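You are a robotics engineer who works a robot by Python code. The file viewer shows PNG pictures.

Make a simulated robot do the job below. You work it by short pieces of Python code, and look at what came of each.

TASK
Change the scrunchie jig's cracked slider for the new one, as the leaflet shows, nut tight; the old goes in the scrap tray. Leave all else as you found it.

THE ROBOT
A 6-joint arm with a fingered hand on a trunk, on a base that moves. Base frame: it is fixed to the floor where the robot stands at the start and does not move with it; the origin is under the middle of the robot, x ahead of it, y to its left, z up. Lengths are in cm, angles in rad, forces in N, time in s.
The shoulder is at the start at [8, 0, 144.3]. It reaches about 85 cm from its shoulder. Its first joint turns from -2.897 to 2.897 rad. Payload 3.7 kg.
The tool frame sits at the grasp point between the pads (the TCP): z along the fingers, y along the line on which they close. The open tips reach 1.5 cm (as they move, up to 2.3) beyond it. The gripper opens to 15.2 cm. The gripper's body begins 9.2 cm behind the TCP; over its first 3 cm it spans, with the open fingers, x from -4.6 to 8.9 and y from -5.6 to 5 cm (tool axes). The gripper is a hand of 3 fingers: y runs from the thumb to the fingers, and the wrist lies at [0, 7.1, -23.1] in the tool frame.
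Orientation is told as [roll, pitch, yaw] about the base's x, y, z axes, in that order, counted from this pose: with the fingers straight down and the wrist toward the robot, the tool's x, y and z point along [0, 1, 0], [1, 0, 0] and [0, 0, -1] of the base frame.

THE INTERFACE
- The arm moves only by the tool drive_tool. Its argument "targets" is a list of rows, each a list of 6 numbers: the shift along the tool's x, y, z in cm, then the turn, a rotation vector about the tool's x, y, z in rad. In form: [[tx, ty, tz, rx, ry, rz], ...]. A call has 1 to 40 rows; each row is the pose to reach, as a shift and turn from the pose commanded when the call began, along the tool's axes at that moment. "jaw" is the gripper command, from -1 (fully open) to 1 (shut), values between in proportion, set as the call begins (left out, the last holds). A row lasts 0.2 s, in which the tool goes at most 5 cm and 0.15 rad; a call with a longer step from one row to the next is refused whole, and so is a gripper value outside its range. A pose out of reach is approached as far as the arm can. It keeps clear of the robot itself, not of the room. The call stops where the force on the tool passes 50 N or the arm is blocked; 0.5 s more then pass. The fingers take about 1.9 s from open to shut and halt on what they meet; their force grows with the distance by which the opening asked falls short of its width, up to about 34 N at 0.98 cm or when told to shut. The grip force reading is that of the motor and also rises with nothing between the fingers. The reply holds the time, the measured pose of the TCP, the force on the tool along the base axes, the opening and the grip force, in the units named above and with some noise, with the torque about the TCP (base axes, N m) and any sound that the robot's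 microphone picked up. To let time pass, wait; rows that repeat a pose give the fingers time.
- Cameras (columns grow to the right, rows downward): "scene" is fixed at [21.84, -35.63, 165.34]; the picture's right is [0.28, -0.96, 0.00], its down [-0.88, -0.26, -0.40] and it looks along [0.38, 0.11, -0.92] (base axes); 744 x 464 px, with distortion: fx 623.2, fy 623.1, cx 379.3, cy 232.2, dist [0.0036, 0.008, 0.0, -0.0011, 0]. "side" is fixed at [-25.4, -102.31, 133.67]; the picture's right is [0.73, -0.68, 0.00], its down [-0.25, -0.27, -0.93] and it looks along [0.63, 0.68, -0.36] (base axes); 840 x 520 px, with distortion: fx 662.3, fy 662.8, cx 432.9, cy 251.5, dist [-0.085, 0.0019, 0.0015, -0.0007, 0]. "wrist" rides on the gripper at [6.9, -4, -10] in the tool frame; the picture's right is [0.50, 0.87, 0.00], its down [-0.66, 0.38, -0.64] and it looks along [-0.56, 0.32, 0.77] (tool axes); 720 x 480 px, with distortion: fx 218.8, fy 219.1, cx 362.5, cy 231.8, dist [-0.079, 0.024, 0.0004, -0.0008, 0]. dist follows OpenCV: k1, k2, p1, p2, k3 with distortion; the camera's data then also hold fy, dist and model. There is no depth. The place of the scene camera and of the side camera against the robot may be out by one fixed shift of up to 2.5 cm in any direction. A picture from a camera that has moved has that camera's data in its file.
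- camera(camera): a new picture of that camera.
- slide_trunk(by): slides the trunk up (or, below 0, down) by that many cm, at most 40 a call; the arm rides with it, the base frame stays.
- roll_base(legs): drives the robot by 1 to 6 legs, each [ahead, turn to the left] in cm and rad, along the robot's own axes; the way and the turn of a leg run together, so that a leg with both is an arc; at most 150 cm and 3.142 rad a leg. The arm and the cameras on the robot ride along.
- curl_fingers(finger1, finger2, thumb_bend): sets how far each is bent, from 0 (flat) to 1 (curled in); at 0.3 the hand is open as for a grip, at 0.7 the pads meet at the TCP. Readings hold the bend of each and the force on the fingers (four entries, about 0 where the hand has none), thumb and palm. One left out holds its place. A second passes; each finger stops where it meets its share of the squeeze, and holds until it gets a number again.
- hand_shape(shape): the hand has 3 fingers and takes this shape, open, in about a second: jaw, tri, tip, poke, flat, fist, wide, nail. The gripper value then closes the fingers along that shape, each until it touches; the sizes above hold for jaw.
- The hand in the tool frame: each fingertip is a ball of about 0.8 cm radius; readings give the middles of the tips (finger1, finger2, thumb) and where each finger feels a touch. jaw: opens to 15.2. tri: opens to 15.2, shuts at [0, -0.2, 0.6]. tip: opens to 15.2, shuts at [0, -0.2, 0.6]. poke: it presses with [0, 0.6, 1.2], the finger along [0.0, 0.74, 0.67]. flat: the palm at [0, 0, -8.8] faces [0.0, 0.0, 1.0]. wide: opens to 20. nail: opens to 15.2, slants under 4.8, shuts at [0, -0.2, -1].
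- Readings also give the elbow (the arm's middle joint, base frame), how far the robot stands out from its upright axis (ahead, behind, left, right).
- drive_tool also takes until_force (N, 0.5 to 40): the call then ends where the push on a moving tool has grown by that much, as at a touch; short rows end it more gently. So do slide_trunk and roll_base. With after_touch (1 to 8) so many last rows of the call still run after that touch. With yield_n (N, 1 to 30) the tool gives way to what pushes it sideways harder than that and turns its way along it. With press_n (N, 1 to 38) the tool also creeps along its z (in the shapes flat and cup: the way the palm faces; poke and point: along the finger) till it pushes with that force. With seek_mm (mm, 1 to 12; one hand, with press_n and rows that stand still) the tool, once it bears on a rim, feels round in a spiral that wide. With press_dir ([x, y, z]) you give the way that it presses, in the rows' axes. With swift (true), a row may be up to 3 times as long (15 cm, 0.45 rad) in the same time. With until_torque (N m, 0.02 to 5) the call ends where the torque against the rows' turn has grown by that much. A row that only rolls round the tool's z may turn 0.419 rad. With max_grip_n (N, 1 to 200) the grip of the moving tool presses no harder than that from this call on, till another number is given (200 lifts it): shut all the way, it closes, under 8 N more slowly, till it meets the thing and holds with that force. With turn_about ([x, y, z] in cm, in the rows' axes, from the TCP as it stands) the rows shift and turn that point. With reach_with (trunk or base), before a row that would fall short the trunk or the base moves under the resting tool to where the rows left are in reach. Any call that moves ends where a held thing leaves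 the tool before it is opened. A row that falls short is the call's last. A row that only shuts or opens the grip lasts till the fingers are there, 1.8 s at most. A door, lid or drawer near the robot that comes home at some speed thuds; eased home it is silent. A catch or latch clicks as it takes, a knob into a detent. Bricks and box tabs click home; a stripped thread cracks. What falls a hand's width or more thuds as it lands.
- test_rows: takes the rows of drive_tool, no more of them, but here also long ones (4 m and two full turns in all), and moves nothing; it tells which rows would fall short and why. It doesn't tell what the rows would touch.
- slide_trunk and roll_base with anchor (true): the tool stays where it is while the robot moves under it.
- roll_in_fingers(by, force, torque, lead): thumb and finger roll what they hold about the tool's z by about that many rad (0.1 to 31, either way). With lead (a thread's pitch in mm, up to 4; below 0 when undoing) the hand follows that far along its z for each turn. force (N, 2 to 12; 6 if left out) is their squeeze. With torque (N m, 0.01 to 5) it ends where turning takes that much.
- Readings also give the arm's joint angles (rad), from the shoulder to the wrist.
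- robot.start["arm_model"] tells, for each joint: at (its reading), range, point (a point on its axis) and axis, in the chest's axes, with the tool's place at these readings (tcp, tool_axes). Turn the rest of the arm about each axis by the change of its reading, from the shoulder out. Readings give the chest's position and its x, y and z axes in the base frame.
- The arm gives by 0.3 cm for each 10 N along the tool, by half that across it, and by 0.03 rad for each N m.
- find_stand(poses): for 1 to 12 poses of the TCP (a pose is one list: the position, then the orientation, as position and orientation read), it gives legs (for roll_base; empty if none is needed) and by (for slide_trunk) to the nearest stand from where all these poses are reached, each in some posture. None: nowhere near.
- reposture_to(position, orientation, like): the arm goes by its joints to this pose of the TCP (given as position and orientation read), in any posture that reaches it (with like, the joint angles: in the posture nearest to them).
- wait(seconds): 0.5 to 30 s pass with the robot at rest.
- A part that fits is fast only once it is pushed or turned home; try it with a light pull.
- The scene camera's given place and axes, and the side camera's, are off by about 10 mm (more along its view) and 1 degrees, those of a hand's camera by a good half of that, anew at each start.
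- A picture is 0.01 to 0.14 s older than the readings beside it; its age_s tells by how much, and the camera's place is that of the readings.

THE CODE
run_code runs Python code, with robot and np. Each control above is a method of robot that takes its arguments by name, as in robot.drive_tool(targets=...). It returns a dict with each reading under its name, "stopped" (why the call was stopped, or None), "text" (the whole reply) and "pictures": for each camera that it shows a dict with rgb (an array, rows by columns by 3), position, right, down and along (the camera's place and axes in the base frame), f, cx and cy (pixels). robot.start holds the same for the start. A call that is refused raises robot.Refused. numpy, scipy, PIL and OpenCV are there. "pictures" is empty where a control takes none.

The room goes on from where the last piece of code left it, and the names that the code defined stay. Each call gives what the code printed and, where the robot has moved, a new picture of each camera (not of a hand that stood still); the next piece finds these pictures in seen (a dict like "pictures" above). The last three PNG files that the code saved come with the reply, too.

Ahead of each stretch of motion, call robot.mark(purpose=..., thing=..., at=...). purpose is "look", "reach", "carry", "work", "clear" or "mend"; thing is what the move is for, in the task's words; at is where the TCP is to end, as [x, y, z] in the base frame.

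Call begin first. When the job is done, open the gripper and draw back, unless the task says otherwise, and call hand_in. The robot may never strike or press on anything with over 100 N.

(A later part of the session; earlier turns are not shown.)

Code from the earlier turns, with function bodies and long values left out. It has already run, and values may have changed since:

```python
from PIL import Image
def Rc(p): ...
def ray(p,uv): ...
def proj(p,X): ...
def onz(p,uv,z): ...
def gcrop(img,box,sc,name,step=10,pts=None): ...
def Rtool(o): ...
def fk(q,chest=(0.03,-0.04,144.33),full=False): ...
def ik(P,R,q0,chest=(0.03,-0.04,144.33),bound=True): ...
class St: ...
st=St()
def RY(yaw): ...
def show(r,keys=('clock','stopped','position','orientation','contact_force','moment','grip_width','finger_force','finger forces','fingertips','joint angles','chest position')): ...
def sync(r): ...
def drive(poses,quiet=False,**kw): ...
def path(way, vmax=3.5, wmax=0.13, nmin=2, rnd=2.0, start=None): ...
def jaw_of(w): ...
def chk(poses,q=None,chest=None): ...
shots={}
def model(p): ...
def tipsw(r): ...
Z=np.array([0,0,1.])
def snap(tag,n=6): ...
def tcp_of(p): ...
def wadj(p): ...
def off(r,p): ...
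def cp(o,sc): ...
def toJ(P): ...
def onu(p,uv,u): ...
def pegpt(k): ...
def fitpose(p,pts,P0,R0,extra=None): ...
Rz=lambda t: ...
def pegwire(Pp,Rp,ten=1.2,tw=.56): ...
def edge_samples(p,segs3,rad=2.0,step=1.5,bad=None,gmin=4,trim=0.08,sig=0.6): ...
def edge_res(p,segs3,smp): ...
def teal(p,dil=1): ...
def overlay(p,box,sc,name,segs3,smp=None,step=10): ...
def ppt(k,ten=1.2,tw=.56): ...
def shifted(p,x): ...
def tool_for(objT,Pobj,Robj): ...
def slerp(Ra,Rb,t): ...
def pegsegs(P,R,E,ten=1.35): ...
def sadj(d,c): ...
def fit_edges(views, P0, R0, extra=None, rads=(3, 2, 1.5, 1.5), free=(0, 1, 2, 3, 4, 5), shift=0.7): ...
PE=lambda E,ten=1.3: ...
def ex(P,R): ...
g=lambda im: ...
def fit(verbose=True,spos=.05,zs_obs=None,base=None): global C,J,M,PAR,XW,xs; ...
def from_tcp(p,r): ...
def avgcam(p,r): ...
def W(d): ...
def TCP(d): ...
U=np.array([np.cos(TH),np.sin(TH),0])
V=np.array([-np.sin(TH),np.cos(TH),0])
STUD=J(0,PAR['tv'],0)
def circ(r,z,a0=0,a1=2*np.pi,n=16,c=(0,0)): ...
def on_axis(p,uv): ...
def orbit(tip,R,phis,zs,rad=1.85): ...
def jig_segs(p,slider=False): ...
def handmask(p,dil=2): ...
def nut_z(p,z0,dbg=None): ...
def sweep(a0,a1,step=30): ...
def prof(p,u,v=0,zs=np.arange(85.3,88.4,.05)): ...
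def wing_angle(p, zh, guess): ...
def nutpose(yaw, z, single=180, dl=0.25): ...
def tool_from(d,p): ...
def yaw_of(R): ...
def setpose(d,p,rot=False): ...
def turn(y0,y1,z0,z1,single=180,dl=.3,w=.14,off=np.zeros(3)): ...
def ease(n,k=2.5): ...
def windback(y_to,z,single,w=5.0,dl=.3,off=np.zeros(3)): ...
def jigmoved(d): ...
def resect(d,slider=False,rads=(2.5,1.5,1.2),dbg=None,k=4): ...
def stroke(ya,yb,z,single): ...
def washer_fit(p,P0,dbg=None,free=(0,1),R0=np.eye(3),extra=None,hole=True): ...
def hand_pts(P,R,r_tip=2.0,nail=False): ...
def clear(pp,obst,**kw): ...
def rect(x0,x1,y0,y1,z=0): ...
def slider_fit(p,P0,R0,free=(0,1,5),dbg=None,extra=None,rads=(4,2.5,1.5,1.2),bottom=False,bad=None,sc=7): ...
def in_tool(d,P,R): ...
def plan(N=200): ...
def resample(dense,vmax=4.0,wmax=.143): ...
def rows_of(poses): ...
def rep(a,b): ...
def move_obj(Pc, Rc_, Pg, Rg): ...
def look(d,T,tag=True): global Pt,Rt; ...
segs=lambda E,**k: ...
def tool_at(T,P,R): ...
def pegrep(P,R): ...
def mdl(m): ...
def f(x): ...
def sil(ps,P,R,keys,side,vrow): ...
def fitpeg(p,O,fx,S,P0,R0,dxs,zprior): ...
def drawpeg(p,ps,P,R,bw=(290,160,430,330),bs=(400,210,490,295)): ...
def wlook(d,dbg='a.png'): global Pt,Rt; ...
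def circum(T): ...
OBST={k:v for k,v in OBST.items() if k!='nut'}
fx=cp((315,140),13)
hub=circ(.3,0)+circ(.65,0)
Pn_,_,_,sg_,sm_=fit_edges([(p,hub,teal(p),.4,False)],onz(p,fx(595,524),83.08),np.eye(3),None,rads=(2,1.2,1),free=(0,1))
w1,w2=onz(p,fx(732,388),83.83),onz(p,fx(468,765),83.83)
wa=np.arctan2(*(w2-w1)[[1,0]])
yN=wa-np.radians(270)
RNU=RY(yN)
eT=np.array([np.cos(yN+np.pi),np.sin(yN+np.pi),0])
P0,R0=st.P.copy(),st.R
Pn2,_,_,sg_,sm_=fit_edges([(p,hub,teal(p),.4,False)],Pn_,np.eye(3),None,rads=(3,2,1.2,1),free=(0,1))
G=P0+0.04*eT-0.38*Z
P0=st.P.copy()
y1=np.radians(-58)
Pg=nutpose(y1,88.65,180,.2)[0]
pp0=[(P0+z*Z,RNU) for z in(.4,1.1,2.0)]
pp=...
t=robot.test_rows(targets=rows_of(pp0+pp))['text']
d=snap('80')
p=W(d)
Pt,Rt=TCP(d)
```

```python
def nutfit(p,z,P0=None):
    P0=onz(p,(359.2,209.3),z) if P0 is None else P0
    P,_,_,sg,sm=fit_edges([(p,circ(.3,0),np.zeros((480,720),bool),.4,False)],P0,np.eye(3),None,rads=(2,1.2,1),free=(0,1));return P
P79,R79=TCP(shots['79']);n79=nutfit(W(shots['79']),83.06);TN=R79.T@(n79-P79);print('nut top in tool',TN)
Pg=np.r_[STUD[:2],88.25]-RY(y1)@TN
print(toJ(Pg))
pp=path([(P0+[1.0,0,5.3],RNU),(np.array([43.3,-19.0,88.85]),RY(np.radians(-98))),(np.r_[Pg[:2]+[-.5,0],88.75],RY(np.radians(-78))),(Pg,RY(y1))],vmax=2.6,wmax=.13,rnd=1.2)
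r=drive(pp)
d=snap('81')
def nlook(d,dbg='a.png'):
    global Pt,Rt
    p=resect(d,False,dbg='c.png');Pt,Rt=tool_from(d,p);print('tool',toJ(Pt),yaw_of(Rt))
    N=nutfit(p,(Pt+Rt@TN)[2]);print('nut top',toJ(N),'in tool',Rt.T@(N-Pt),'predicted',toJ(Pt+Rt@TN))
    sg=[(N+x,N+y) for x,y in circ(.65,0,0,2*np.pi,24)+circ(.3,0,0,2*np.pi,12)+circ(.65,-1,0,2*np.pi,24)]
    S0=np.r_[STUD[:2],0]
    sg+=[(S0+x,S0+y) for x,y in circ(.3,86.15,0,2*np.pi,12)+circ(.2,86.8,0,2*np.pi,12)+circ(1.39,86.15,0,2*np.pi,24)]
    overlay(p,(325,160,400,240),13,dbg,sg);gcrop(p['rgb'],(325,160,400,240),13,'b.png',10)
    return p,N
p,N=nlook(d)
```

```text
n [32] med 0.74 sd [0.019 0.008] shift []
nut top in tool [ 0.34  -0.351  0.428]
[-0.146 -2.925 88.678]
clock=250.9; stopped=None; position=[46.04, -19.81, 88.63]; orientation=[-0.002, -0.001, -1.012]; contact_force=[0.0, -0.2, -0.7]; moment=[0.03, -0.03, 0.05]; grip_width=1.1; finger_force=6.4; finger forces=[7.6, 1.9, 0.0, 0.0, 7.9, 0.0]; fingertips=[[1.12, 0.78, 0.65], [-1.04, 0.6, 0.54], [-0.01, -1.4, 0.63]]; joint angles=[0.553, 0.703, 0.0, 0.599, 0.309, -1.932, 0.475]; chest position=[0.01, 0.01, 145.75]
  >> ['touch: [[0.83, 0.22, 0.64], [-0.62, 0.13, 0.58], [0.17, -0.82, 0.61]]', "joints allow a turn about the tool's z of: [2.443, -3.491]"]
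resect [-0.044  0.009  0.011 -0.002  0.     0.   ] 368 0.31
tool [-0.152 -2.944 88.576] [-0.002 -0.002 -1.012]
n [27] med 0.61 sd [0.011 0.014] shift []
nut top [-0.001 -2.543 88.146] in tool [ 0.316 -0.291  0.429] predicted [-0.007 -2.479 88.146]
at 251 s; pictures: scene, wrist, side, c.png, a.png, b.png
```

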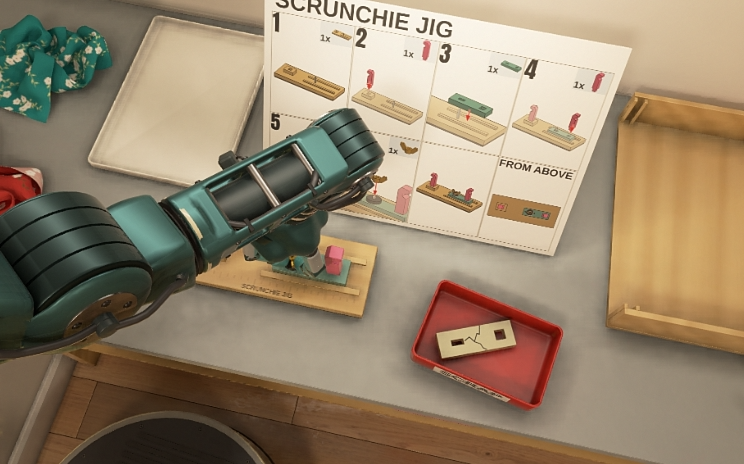

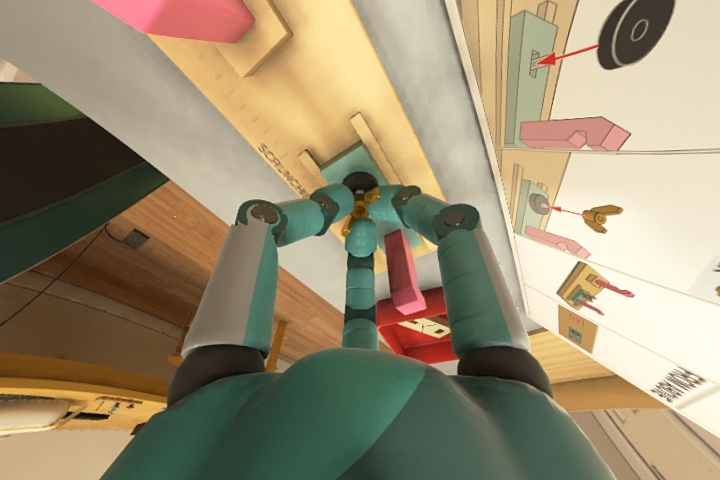

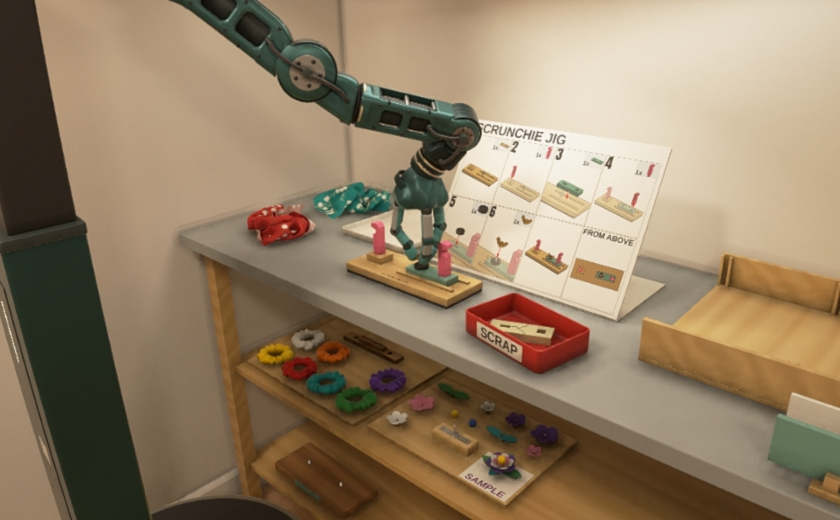

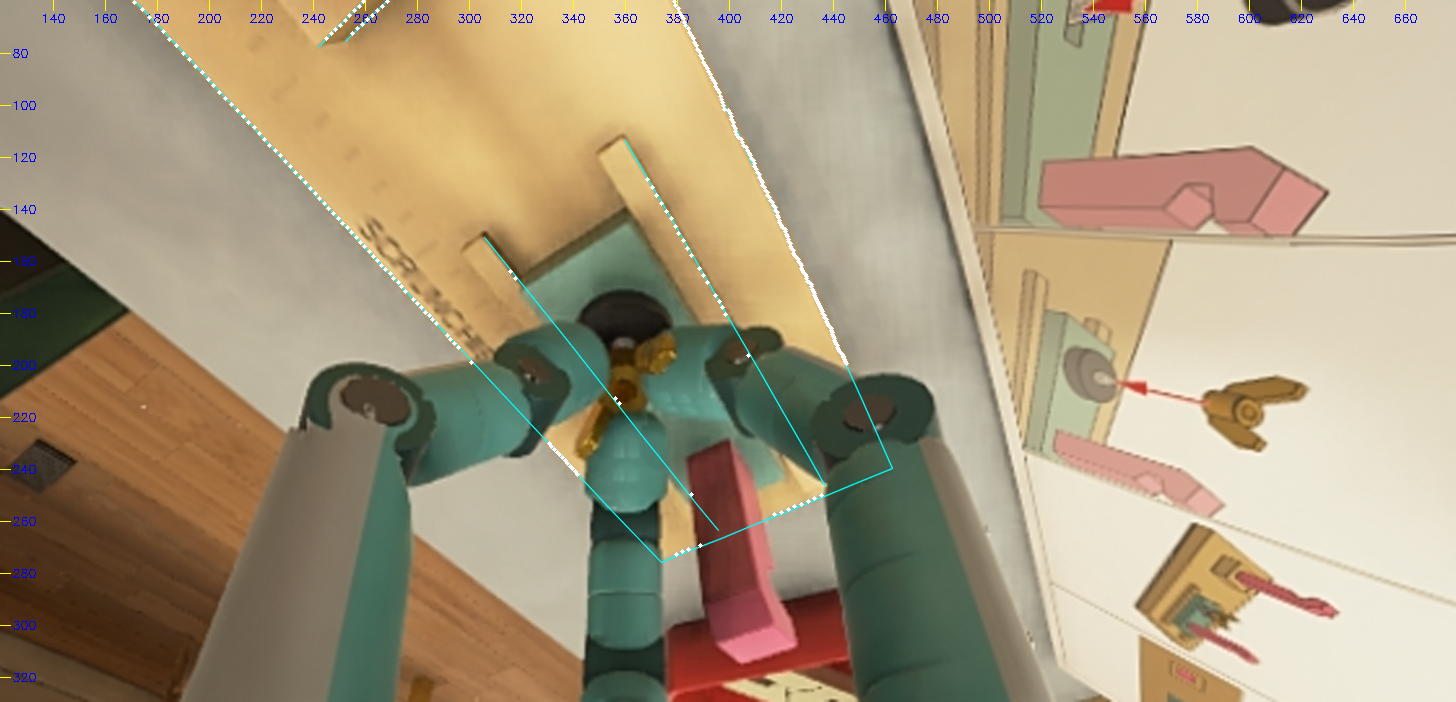

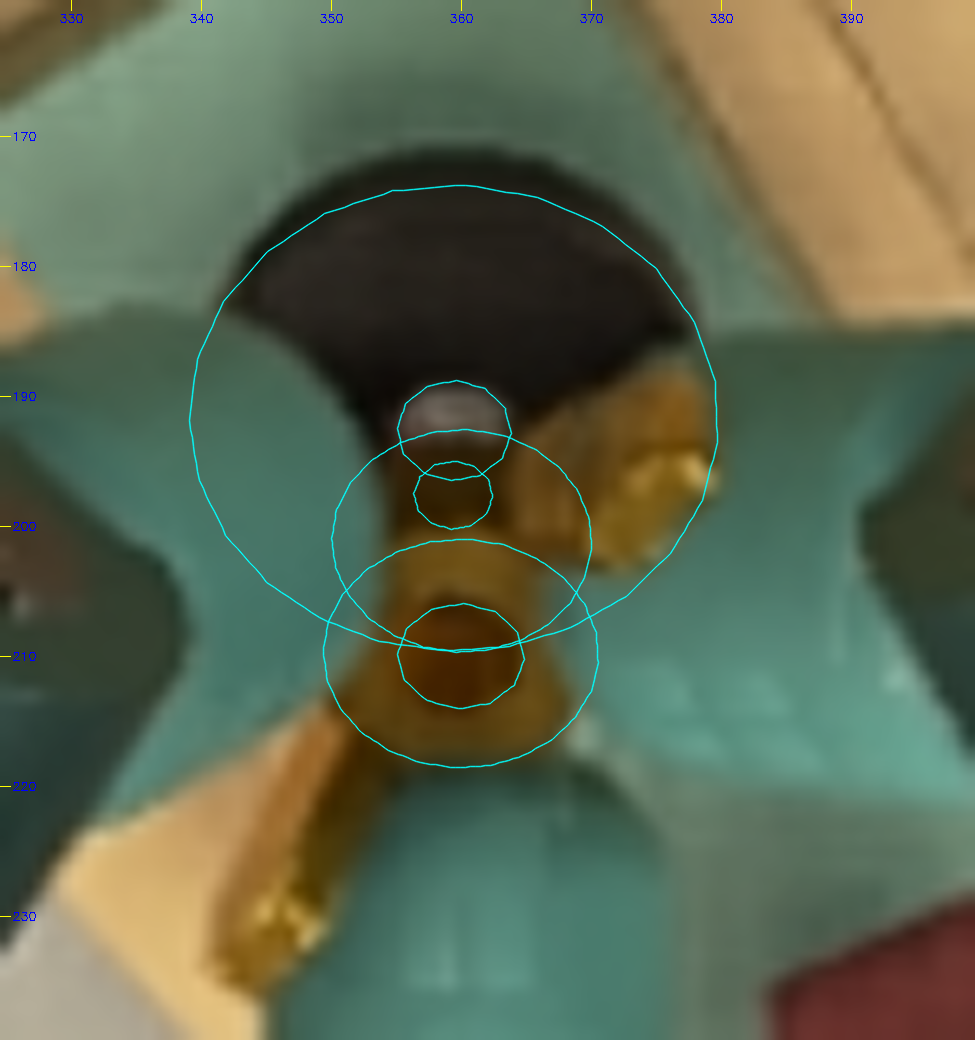

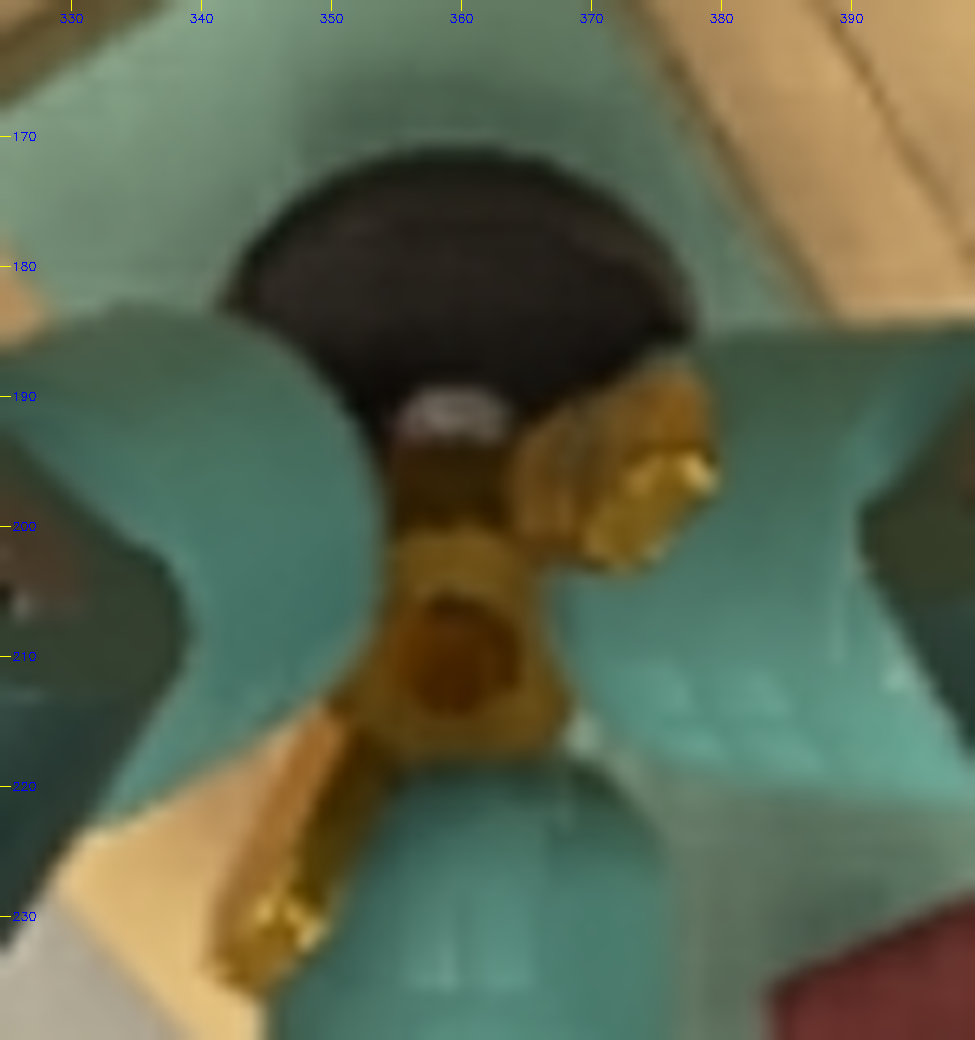

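```python
TN=(TN+Rt.T@(N-Pt))/2
P0,R0=st.P.copy(),st.R
r=drive([(P0+0.05*V-z*Z,R0) for z in(.2,.4,.55,.7,.85,1.0)],until_force=2.5)
d=snap('82');p,N=nlook(d)
```

```text
clock=252.1; stopped=stopped in row 3: the force on the tool changed by as much as was asked; the commanded pose now lies on the row's line, as far along as the tool got; position=[46.04, -19.85, 88.39]; orientation=[0.0, 0.001, -1.013]; contact_force=[1.1, 1.6, 0.8]; moment=[0.01, 0.01, 0.02]; grip_width=1.11; finger_force=5.9; finger forces=[7.9, 1.9, 0.1, 0.1, 8.2, 0.0]; fingertips=[[1.12, 0.78, 0.65], [-1.04, 0.6, 0.54], [-0.01, -1.4, 0.63]]; joint angles=[0.553, 0.712, 0.0, 0.578, 0.309, -1.918, 0.471]; chest position=[0.02, 0.01, 145.75]
  >> ['touch: [[0.75, 0.2, 0.63], [-0.53, 0.16, 0.47], [0.16, -0.94, 0.61]]', "joints allow a turn about the tool's z of: [2.443, -3.491]", "stopped in row 3: the force on the tool changed by as much as was asked; the commanded pose now lies on the row's line, as far along as the tool got"]
resect [ 0.005  0.035  0.048 -0.001 -0.     0.001] 366 0.31
tool [-0.102 -2.975 88.427] [-0.001 -0.002 -1.012]
n [26] med 0.55 sd [0.011 0.015] shift []
nut top [ 0.053 -2.575 87.998] in tool [ 0.318 -0.288  0.429] predicted [ 0.047 -2.542 87.998]
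at 252 s; pictures: scene, wrist, side, c.png, a.png, b.png
```

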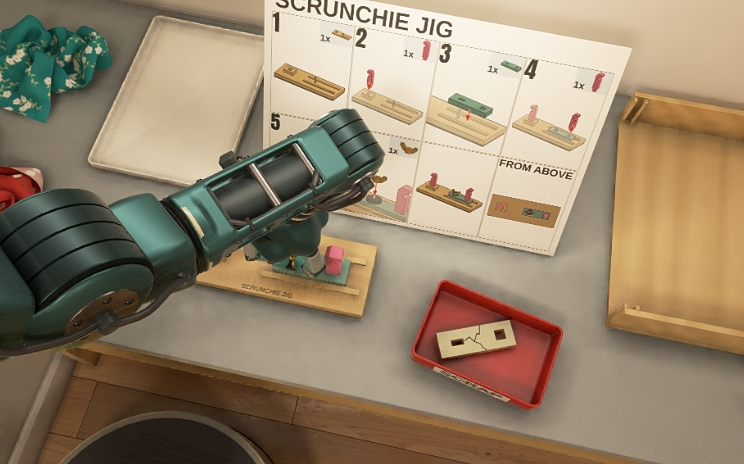

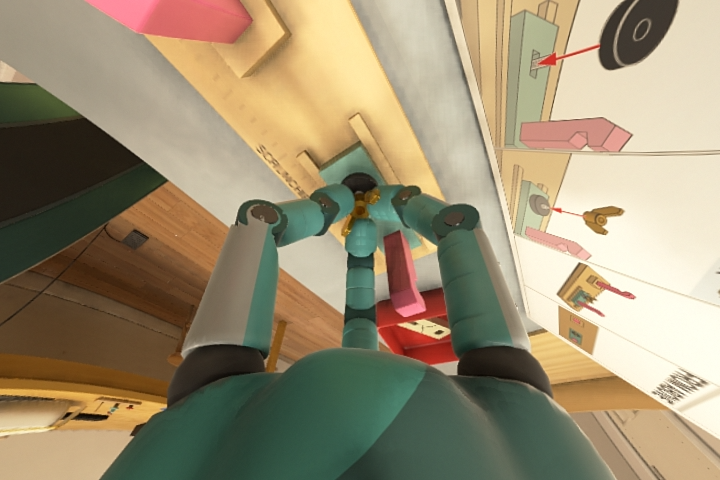

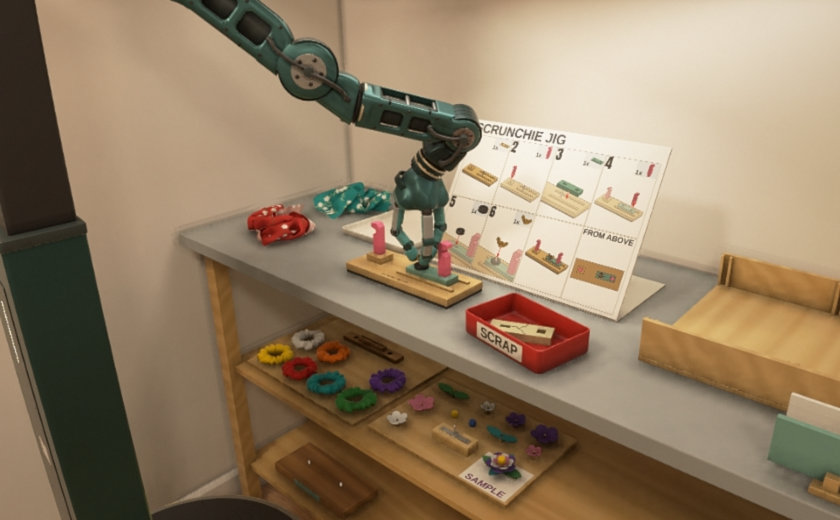

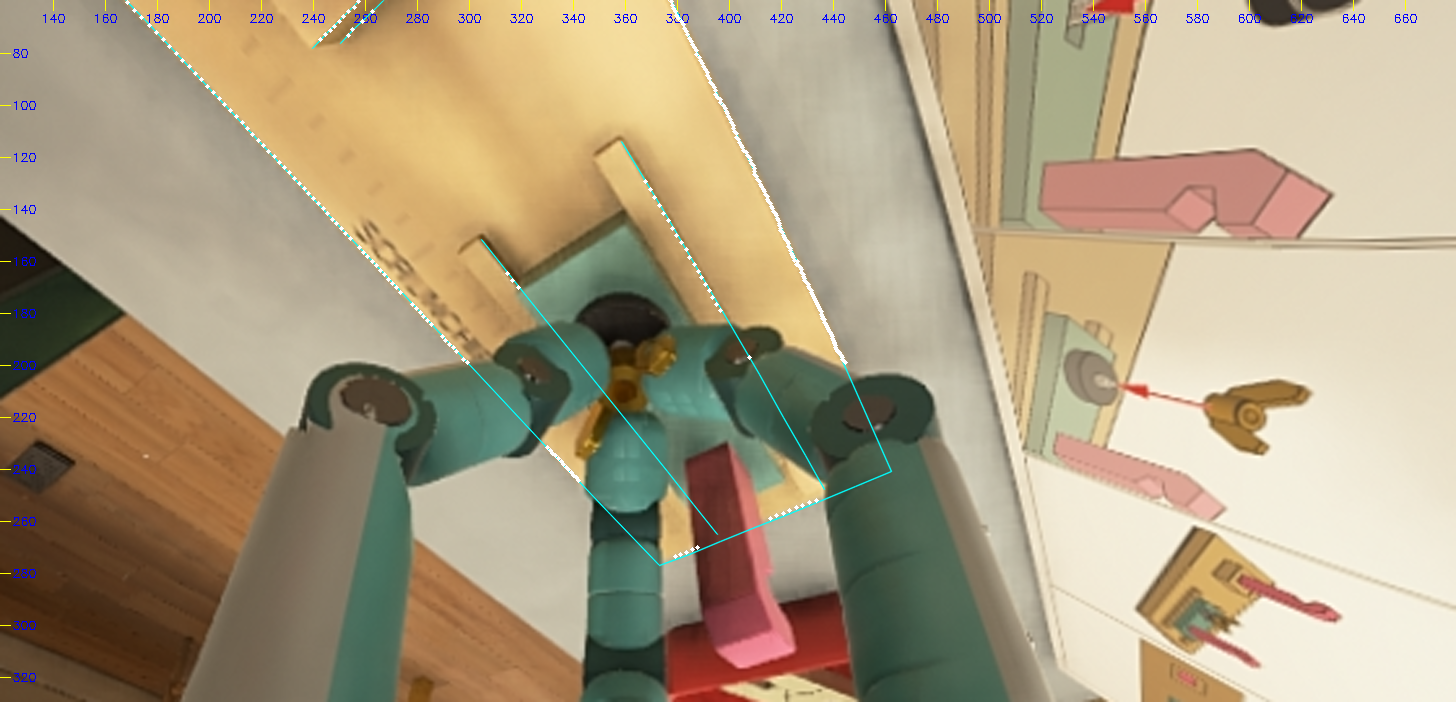

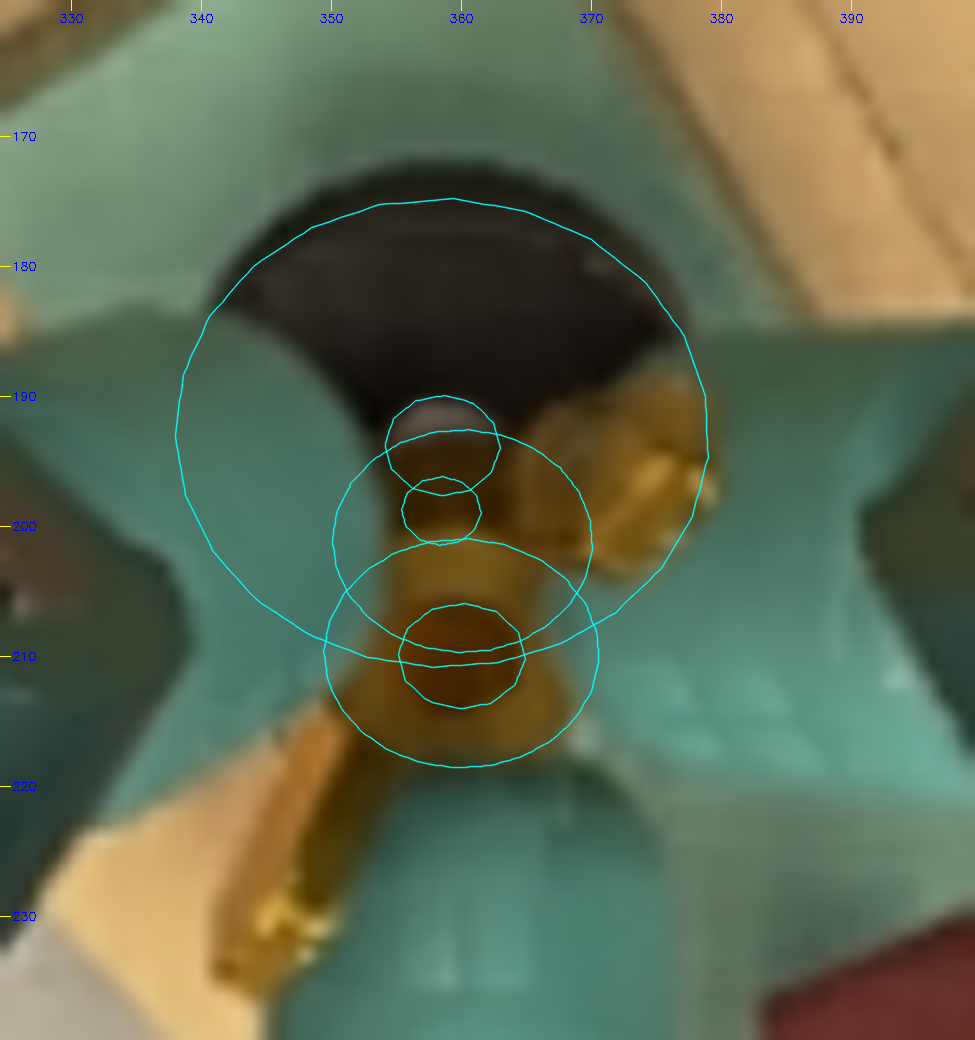

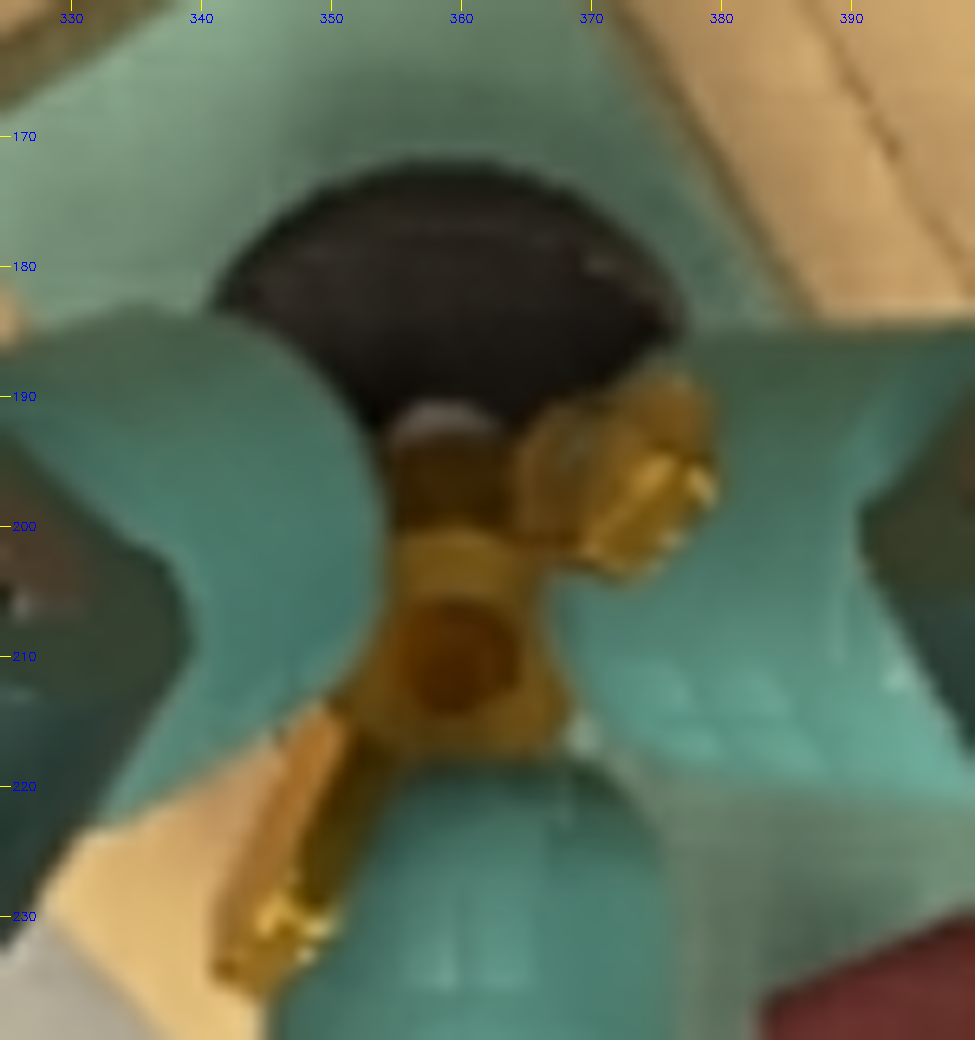

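```python
st.R=R0;P0=st.P.copy();dl=-0.05*U+0.10*V
r=drive([(P0+dl-z*Z,R0) for z in(.02,.15,.3,.45,.6,.75)],until_force=3.5)
d=snap('83');p,N=nlook(d)
```

```text
clock=253.4; stopped=stopped in row 4: the force on the tool changed by as much as was asked; the commanded pose now lies on the row's line, as far along as the tool got; position=[46.0, -19.74, 88.47]; orientation=[0.0, 0.001, -1.013]; contact_force=[-0.8, 0.8, 1.4]; moment=[-0.01, 0.01, 0.0]; grip_width=1.04; finger_force=6.2; finger forces=[7.7, 2.1, 0.1, 0.0, 8.0, 0.0]; fingertips=[[1.22, 0.69, 0.57], [-1.05, 0.6, 0.62], [-0.01, -1.4, 0.63]]; joint angles=[0.552, 0.709, 0.0, 0.581, 0.309, -1.92, 0.473]; chest position=[-0.01, 0.01, 145.75]
  >> ['touch: [[0.86, 0.18, 0.57], [-0.65, 0.08, 0.63], [0.2, -0.96, 0.61]]', "joints allow a turn about the tool's z of: [2.443, -3.491]", "stopped in row 4: the force on the tool changed by as much as was asked; the commanded pose now lies on the row's line, as far along as the tool got"]
resect [ 0.007  0.017  0.005 -0.001 -0.001  0.001] 358 0.33
tool [-0.126 -2.909 88.421] [-0.    -0.002 -1.013]
n [24] med 1.01 sd [0.017 0.019] shift []
nut top [-0.018 -2.505 87.992] in tool [ 0.278 -0.312  0.429] predicted [ 0.023 -2.475 87.992]
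at 253 s; pictures: scene, wrist, side, c.png, a.png, b.png
```

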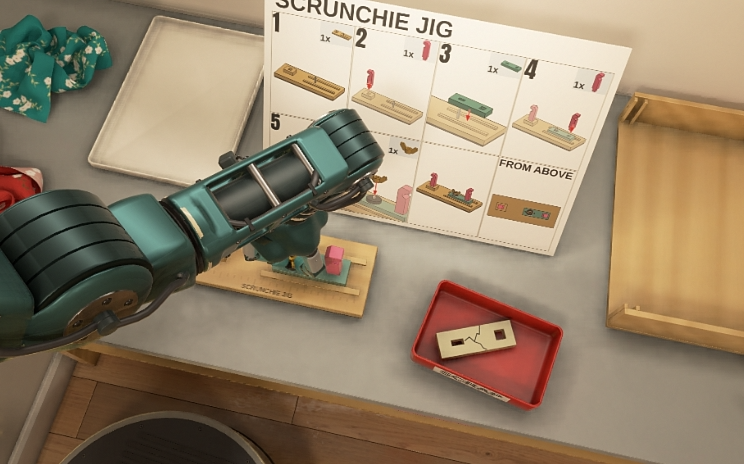

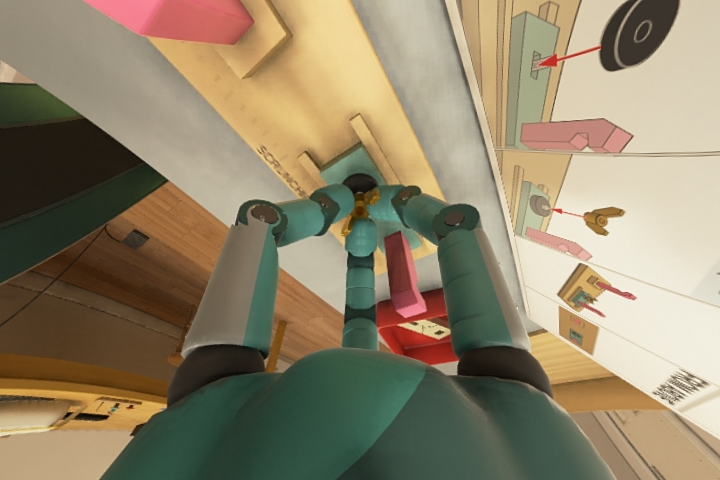

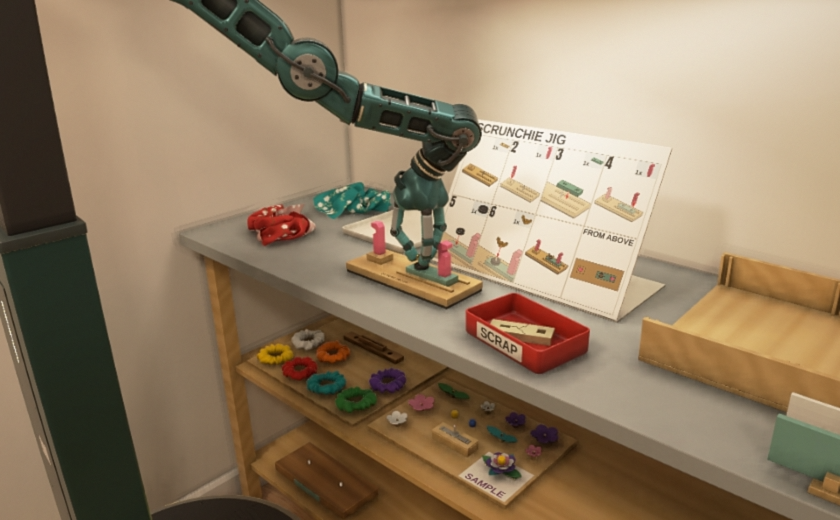

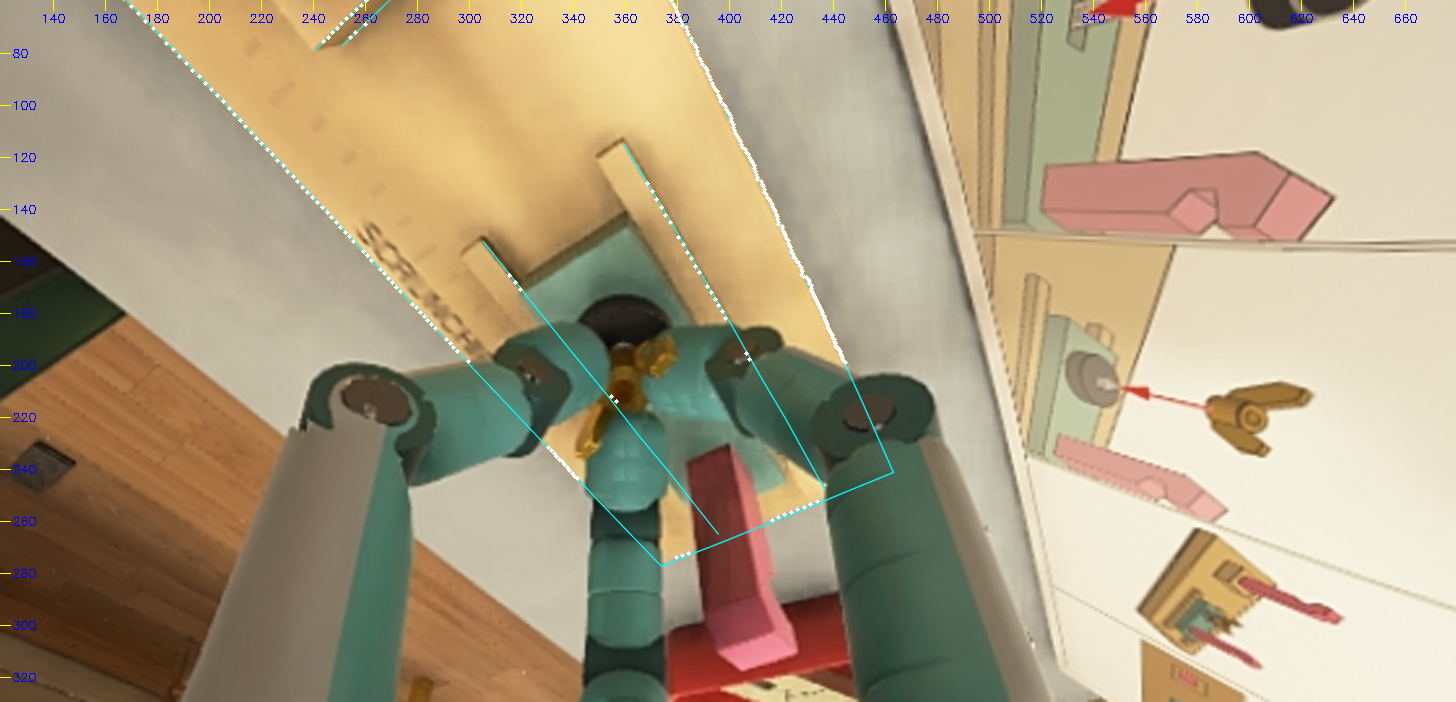

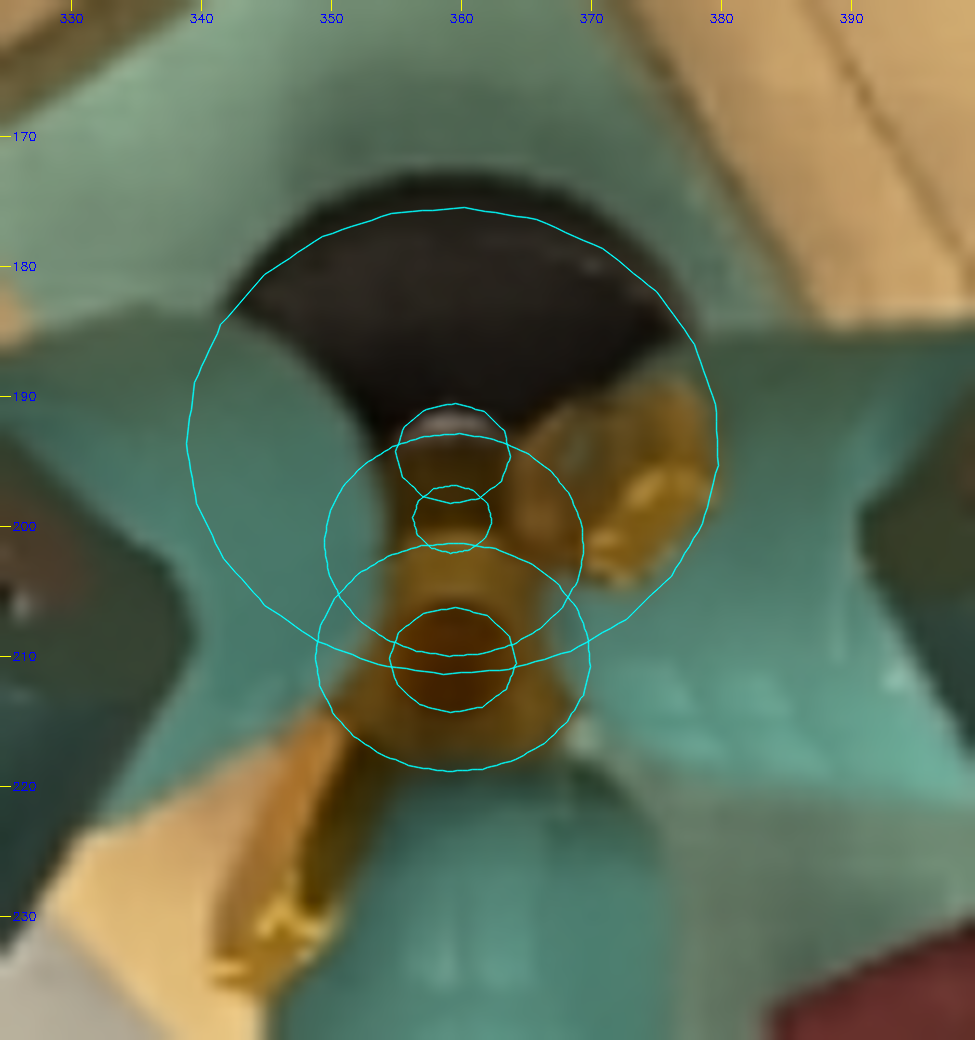

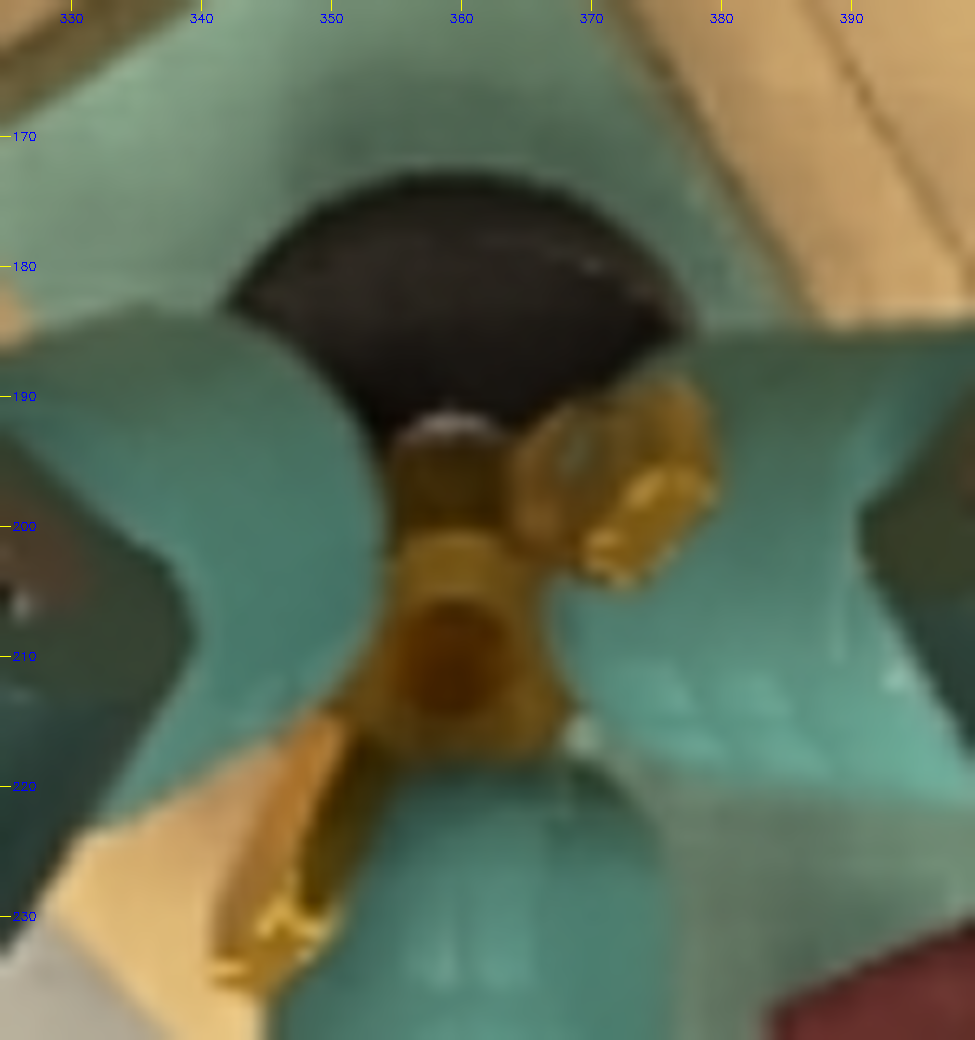

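```python
def hubz(k,z0,sl=True):
    dd=shots[k];p=resect(dd,False)
    hm_=teal(p);best=None
    for zz in np.arange(z0-.3,z0+.31,.1):
        import io,contextlib
        with contextlib.redirect_stdout(io.StringIO()):
            P,R,ps,sg,sm=fit_edges([(p,circ(.3,0)+circ(.65,0),hm_,.4,False)],np.r_[STUD[:2],zz],np.eye(3),None,rads=(1.5,1.0),free=(0,1))
        uv=proj(p,P)[0];o,dv=ray(p,uv);t=((STUD[:2]-o[:2])@dv[:2])/(dv[:2]@dv[:2]);X=o+t*dv
        if best is None or len(sm[0])>best[0]: best=(len(sm[0]),toJ(X),uv,P,sg,sm)
    print(k,best[:3]);return p,best
ims=[]
for k,z0 in(('10',87.25),('11',87.25),('14',87.3),('15',87.35),('17',87.55),('18',87.55),('21',87.65),('83',88.0)):
    p_,b=hubz(k,z0);c=b[2].astype(int);overlay(p_,(c[0]-25,c[1]-30,c[0]+25,c[1]+20),7,'t.png',b[4][0]);ims.append(np.array(Image.open('t.png')))
Image.fromarray(np.vstack([np.hstack(ims[:4]),np.hstack(ims[4:])])).save('a.png')
gcrop(shots['83']['side']['rgb'],(400,235,445,280),20,'b.png',5)
gcrop(shots['83']['scene']['rgb'],(275,240,320,285),20,'c.png',5)
```

```text
resect [ 0.029  0.028 -0.008  0.    -0.     0.   ] 334 0.39
10 (57, array([ 0.   , -2.459, 87.242]), array([361.668, 193.839]))
resect [ 0.036 -0.003 -0.011 -0.001 -0.001  0.001] 359 0.43
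11 (57, array([-0.   , -2.453, 87.284]), array([362.234, 219.067]))
resect [ 0.061  0.038 -0.023  0.001 -0.001  0.   ] 234 0.44
14 (62, array([ 0.006, -2.519, 87.32 ]), array([374.829, 241.527]))
resect [ 0.053  0.008  0.024  0.    -0.001  0.   ] 143 0.27
15 (41, array([-0.003, -2.49 , 87.34 ]), array([343.011, 270.211]))
resect [ 0.068 -0.014  0.032 -0.    -0.002 -0.001] 138 0.27
17 (59, array([ 0.002, -2.446, 87.643]), array([338.056, 264.255]))
resect [ 0.001 -0.045 -0.011 -0.002 -0.    -0.001] 357 0.44
18 (60, array([ 0.   , -2.446, 87.67 ]), array([357.008, 214.641]))
resect [ 0.069  0.057 -0.201 -0.004 -0.001  0.005] 338 1.04
21 (63, array([ 0.071, -2.388, 87.605]), array([362.001, 218.552]))
resect [ 0.007  0.017  0.005 -0.001 -0.001  0.001] 358 0.33
83 (35, array([ 0.013, -2.467, 88.033]), array([359.381, 210.012]))
at 253 s; pictures: a.png, b.png, c.png
```

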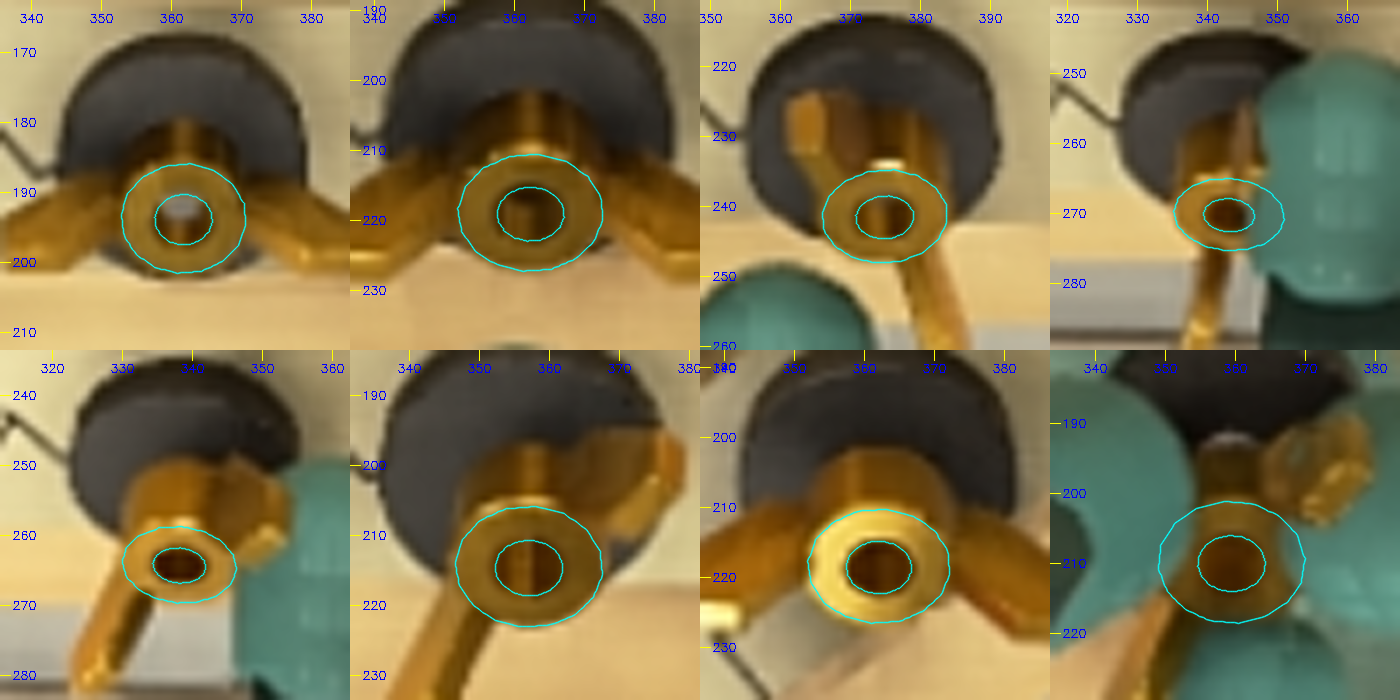

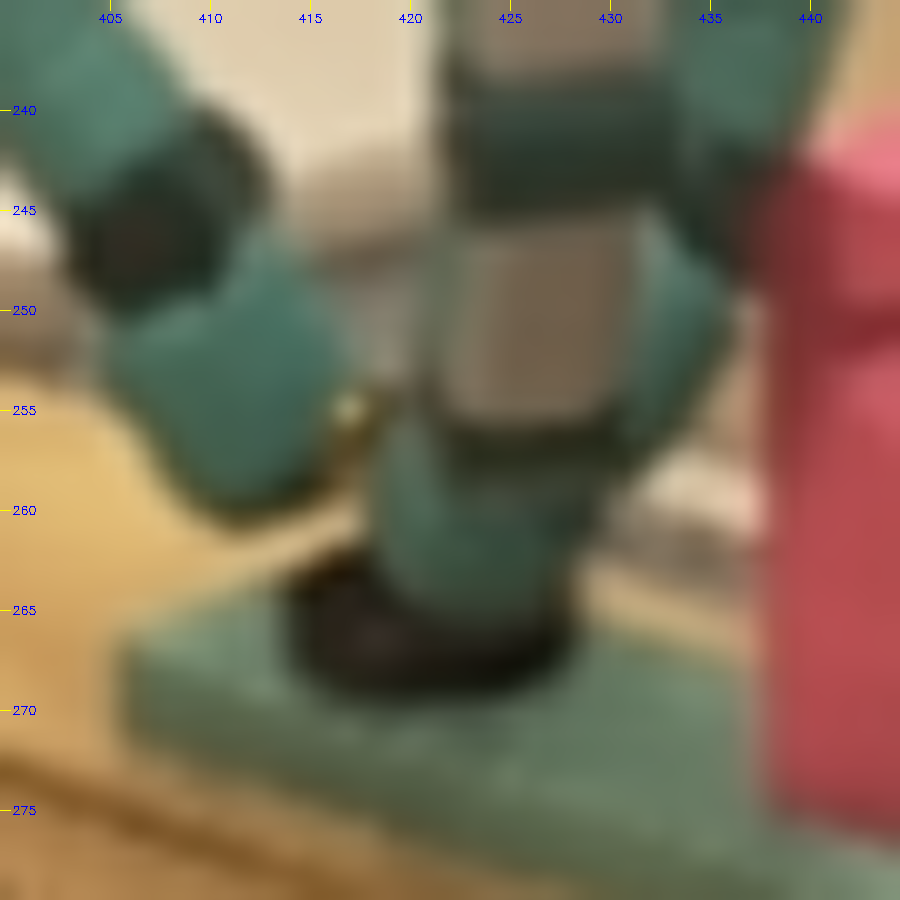

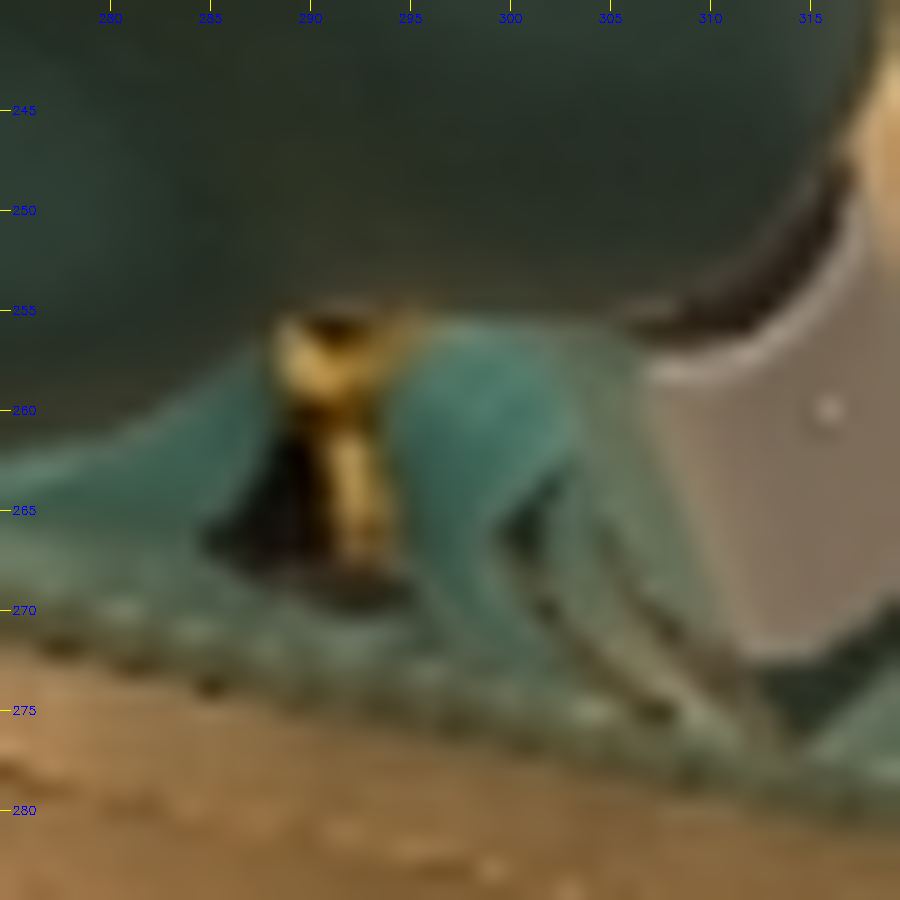

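```python
import inspect
d=snap('84'); p,N=nlook(d)
from PIL import Image
print(st.r['text'])
Image.fromarray(d['wrist']['rgb'].astype(np.uint8)).resize((1440,960),Image.LANCZOS).save('c.png')
```

```text
resect [ 0.007  0.016  0.004 -0.001 -0.001  0.001] 358 0.34
tool [-0.126 -2.909 88.421] [-0.    -0.002 -1.013]
n [25] med 1.02 sd [0.012 0.015] shift []
nut top [-0.003 -2.505 87.991] in tool [ 0.292 -0.306  0.429] predicted [ 0.023 -2.476 87.991]
clock: 253.4
position: [46.0, -19.74, 88.47]
orientation: [0.0, 0.001, -1.013]
contact_force: [-0.8, 0.8, 1.4]
moment: [-0.01, 0.01, 0.0]
grip_width: 1.04
finger_force: 6.2
shape: tip
bend: [0.68, 0.69, 0.67]
finger forces: [7.7, 2.1, 0.1, 0.0, 8.0, 0.0]
fingertips: [[1.22, 0.69, 0.57], [-1.05, 0.6, 0.62], [-0.01, -1.4, 0.63]]
touch: [[0.86, 0.18, 0.57], [-0.65, 0.08, 0.63], [0.2, -0.96, 0.61]]
joint angles: [0.552, 0.709, 0.0, 0.581, 0.309, -1.92, 0.473]
elbow: [29.19, -13.02, 122.06]
joints allow a turn about the tool's z of: [2.443, -3.491]
trunk travel left (down, up): [-81.8, 2.2]
robot x, y, heading: [0.07, -0.19, 0.001]
stands out: [55.7, 26.8, 30.4, 31.7]
chest position: [-0.01, 0.01, 145.75]
chest axes: [[1.0, 0.0, 0.0002], [0.0, 1.0, 0.0001], [-0.0002, -0.0001, 1.0]]
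stopped in row 4: the force on the tool changed by as much as was asked; the commanded pose now lies on the row's line, as far along as the tool got
at 253 s; pictures: a.png, b.png, c.png
```

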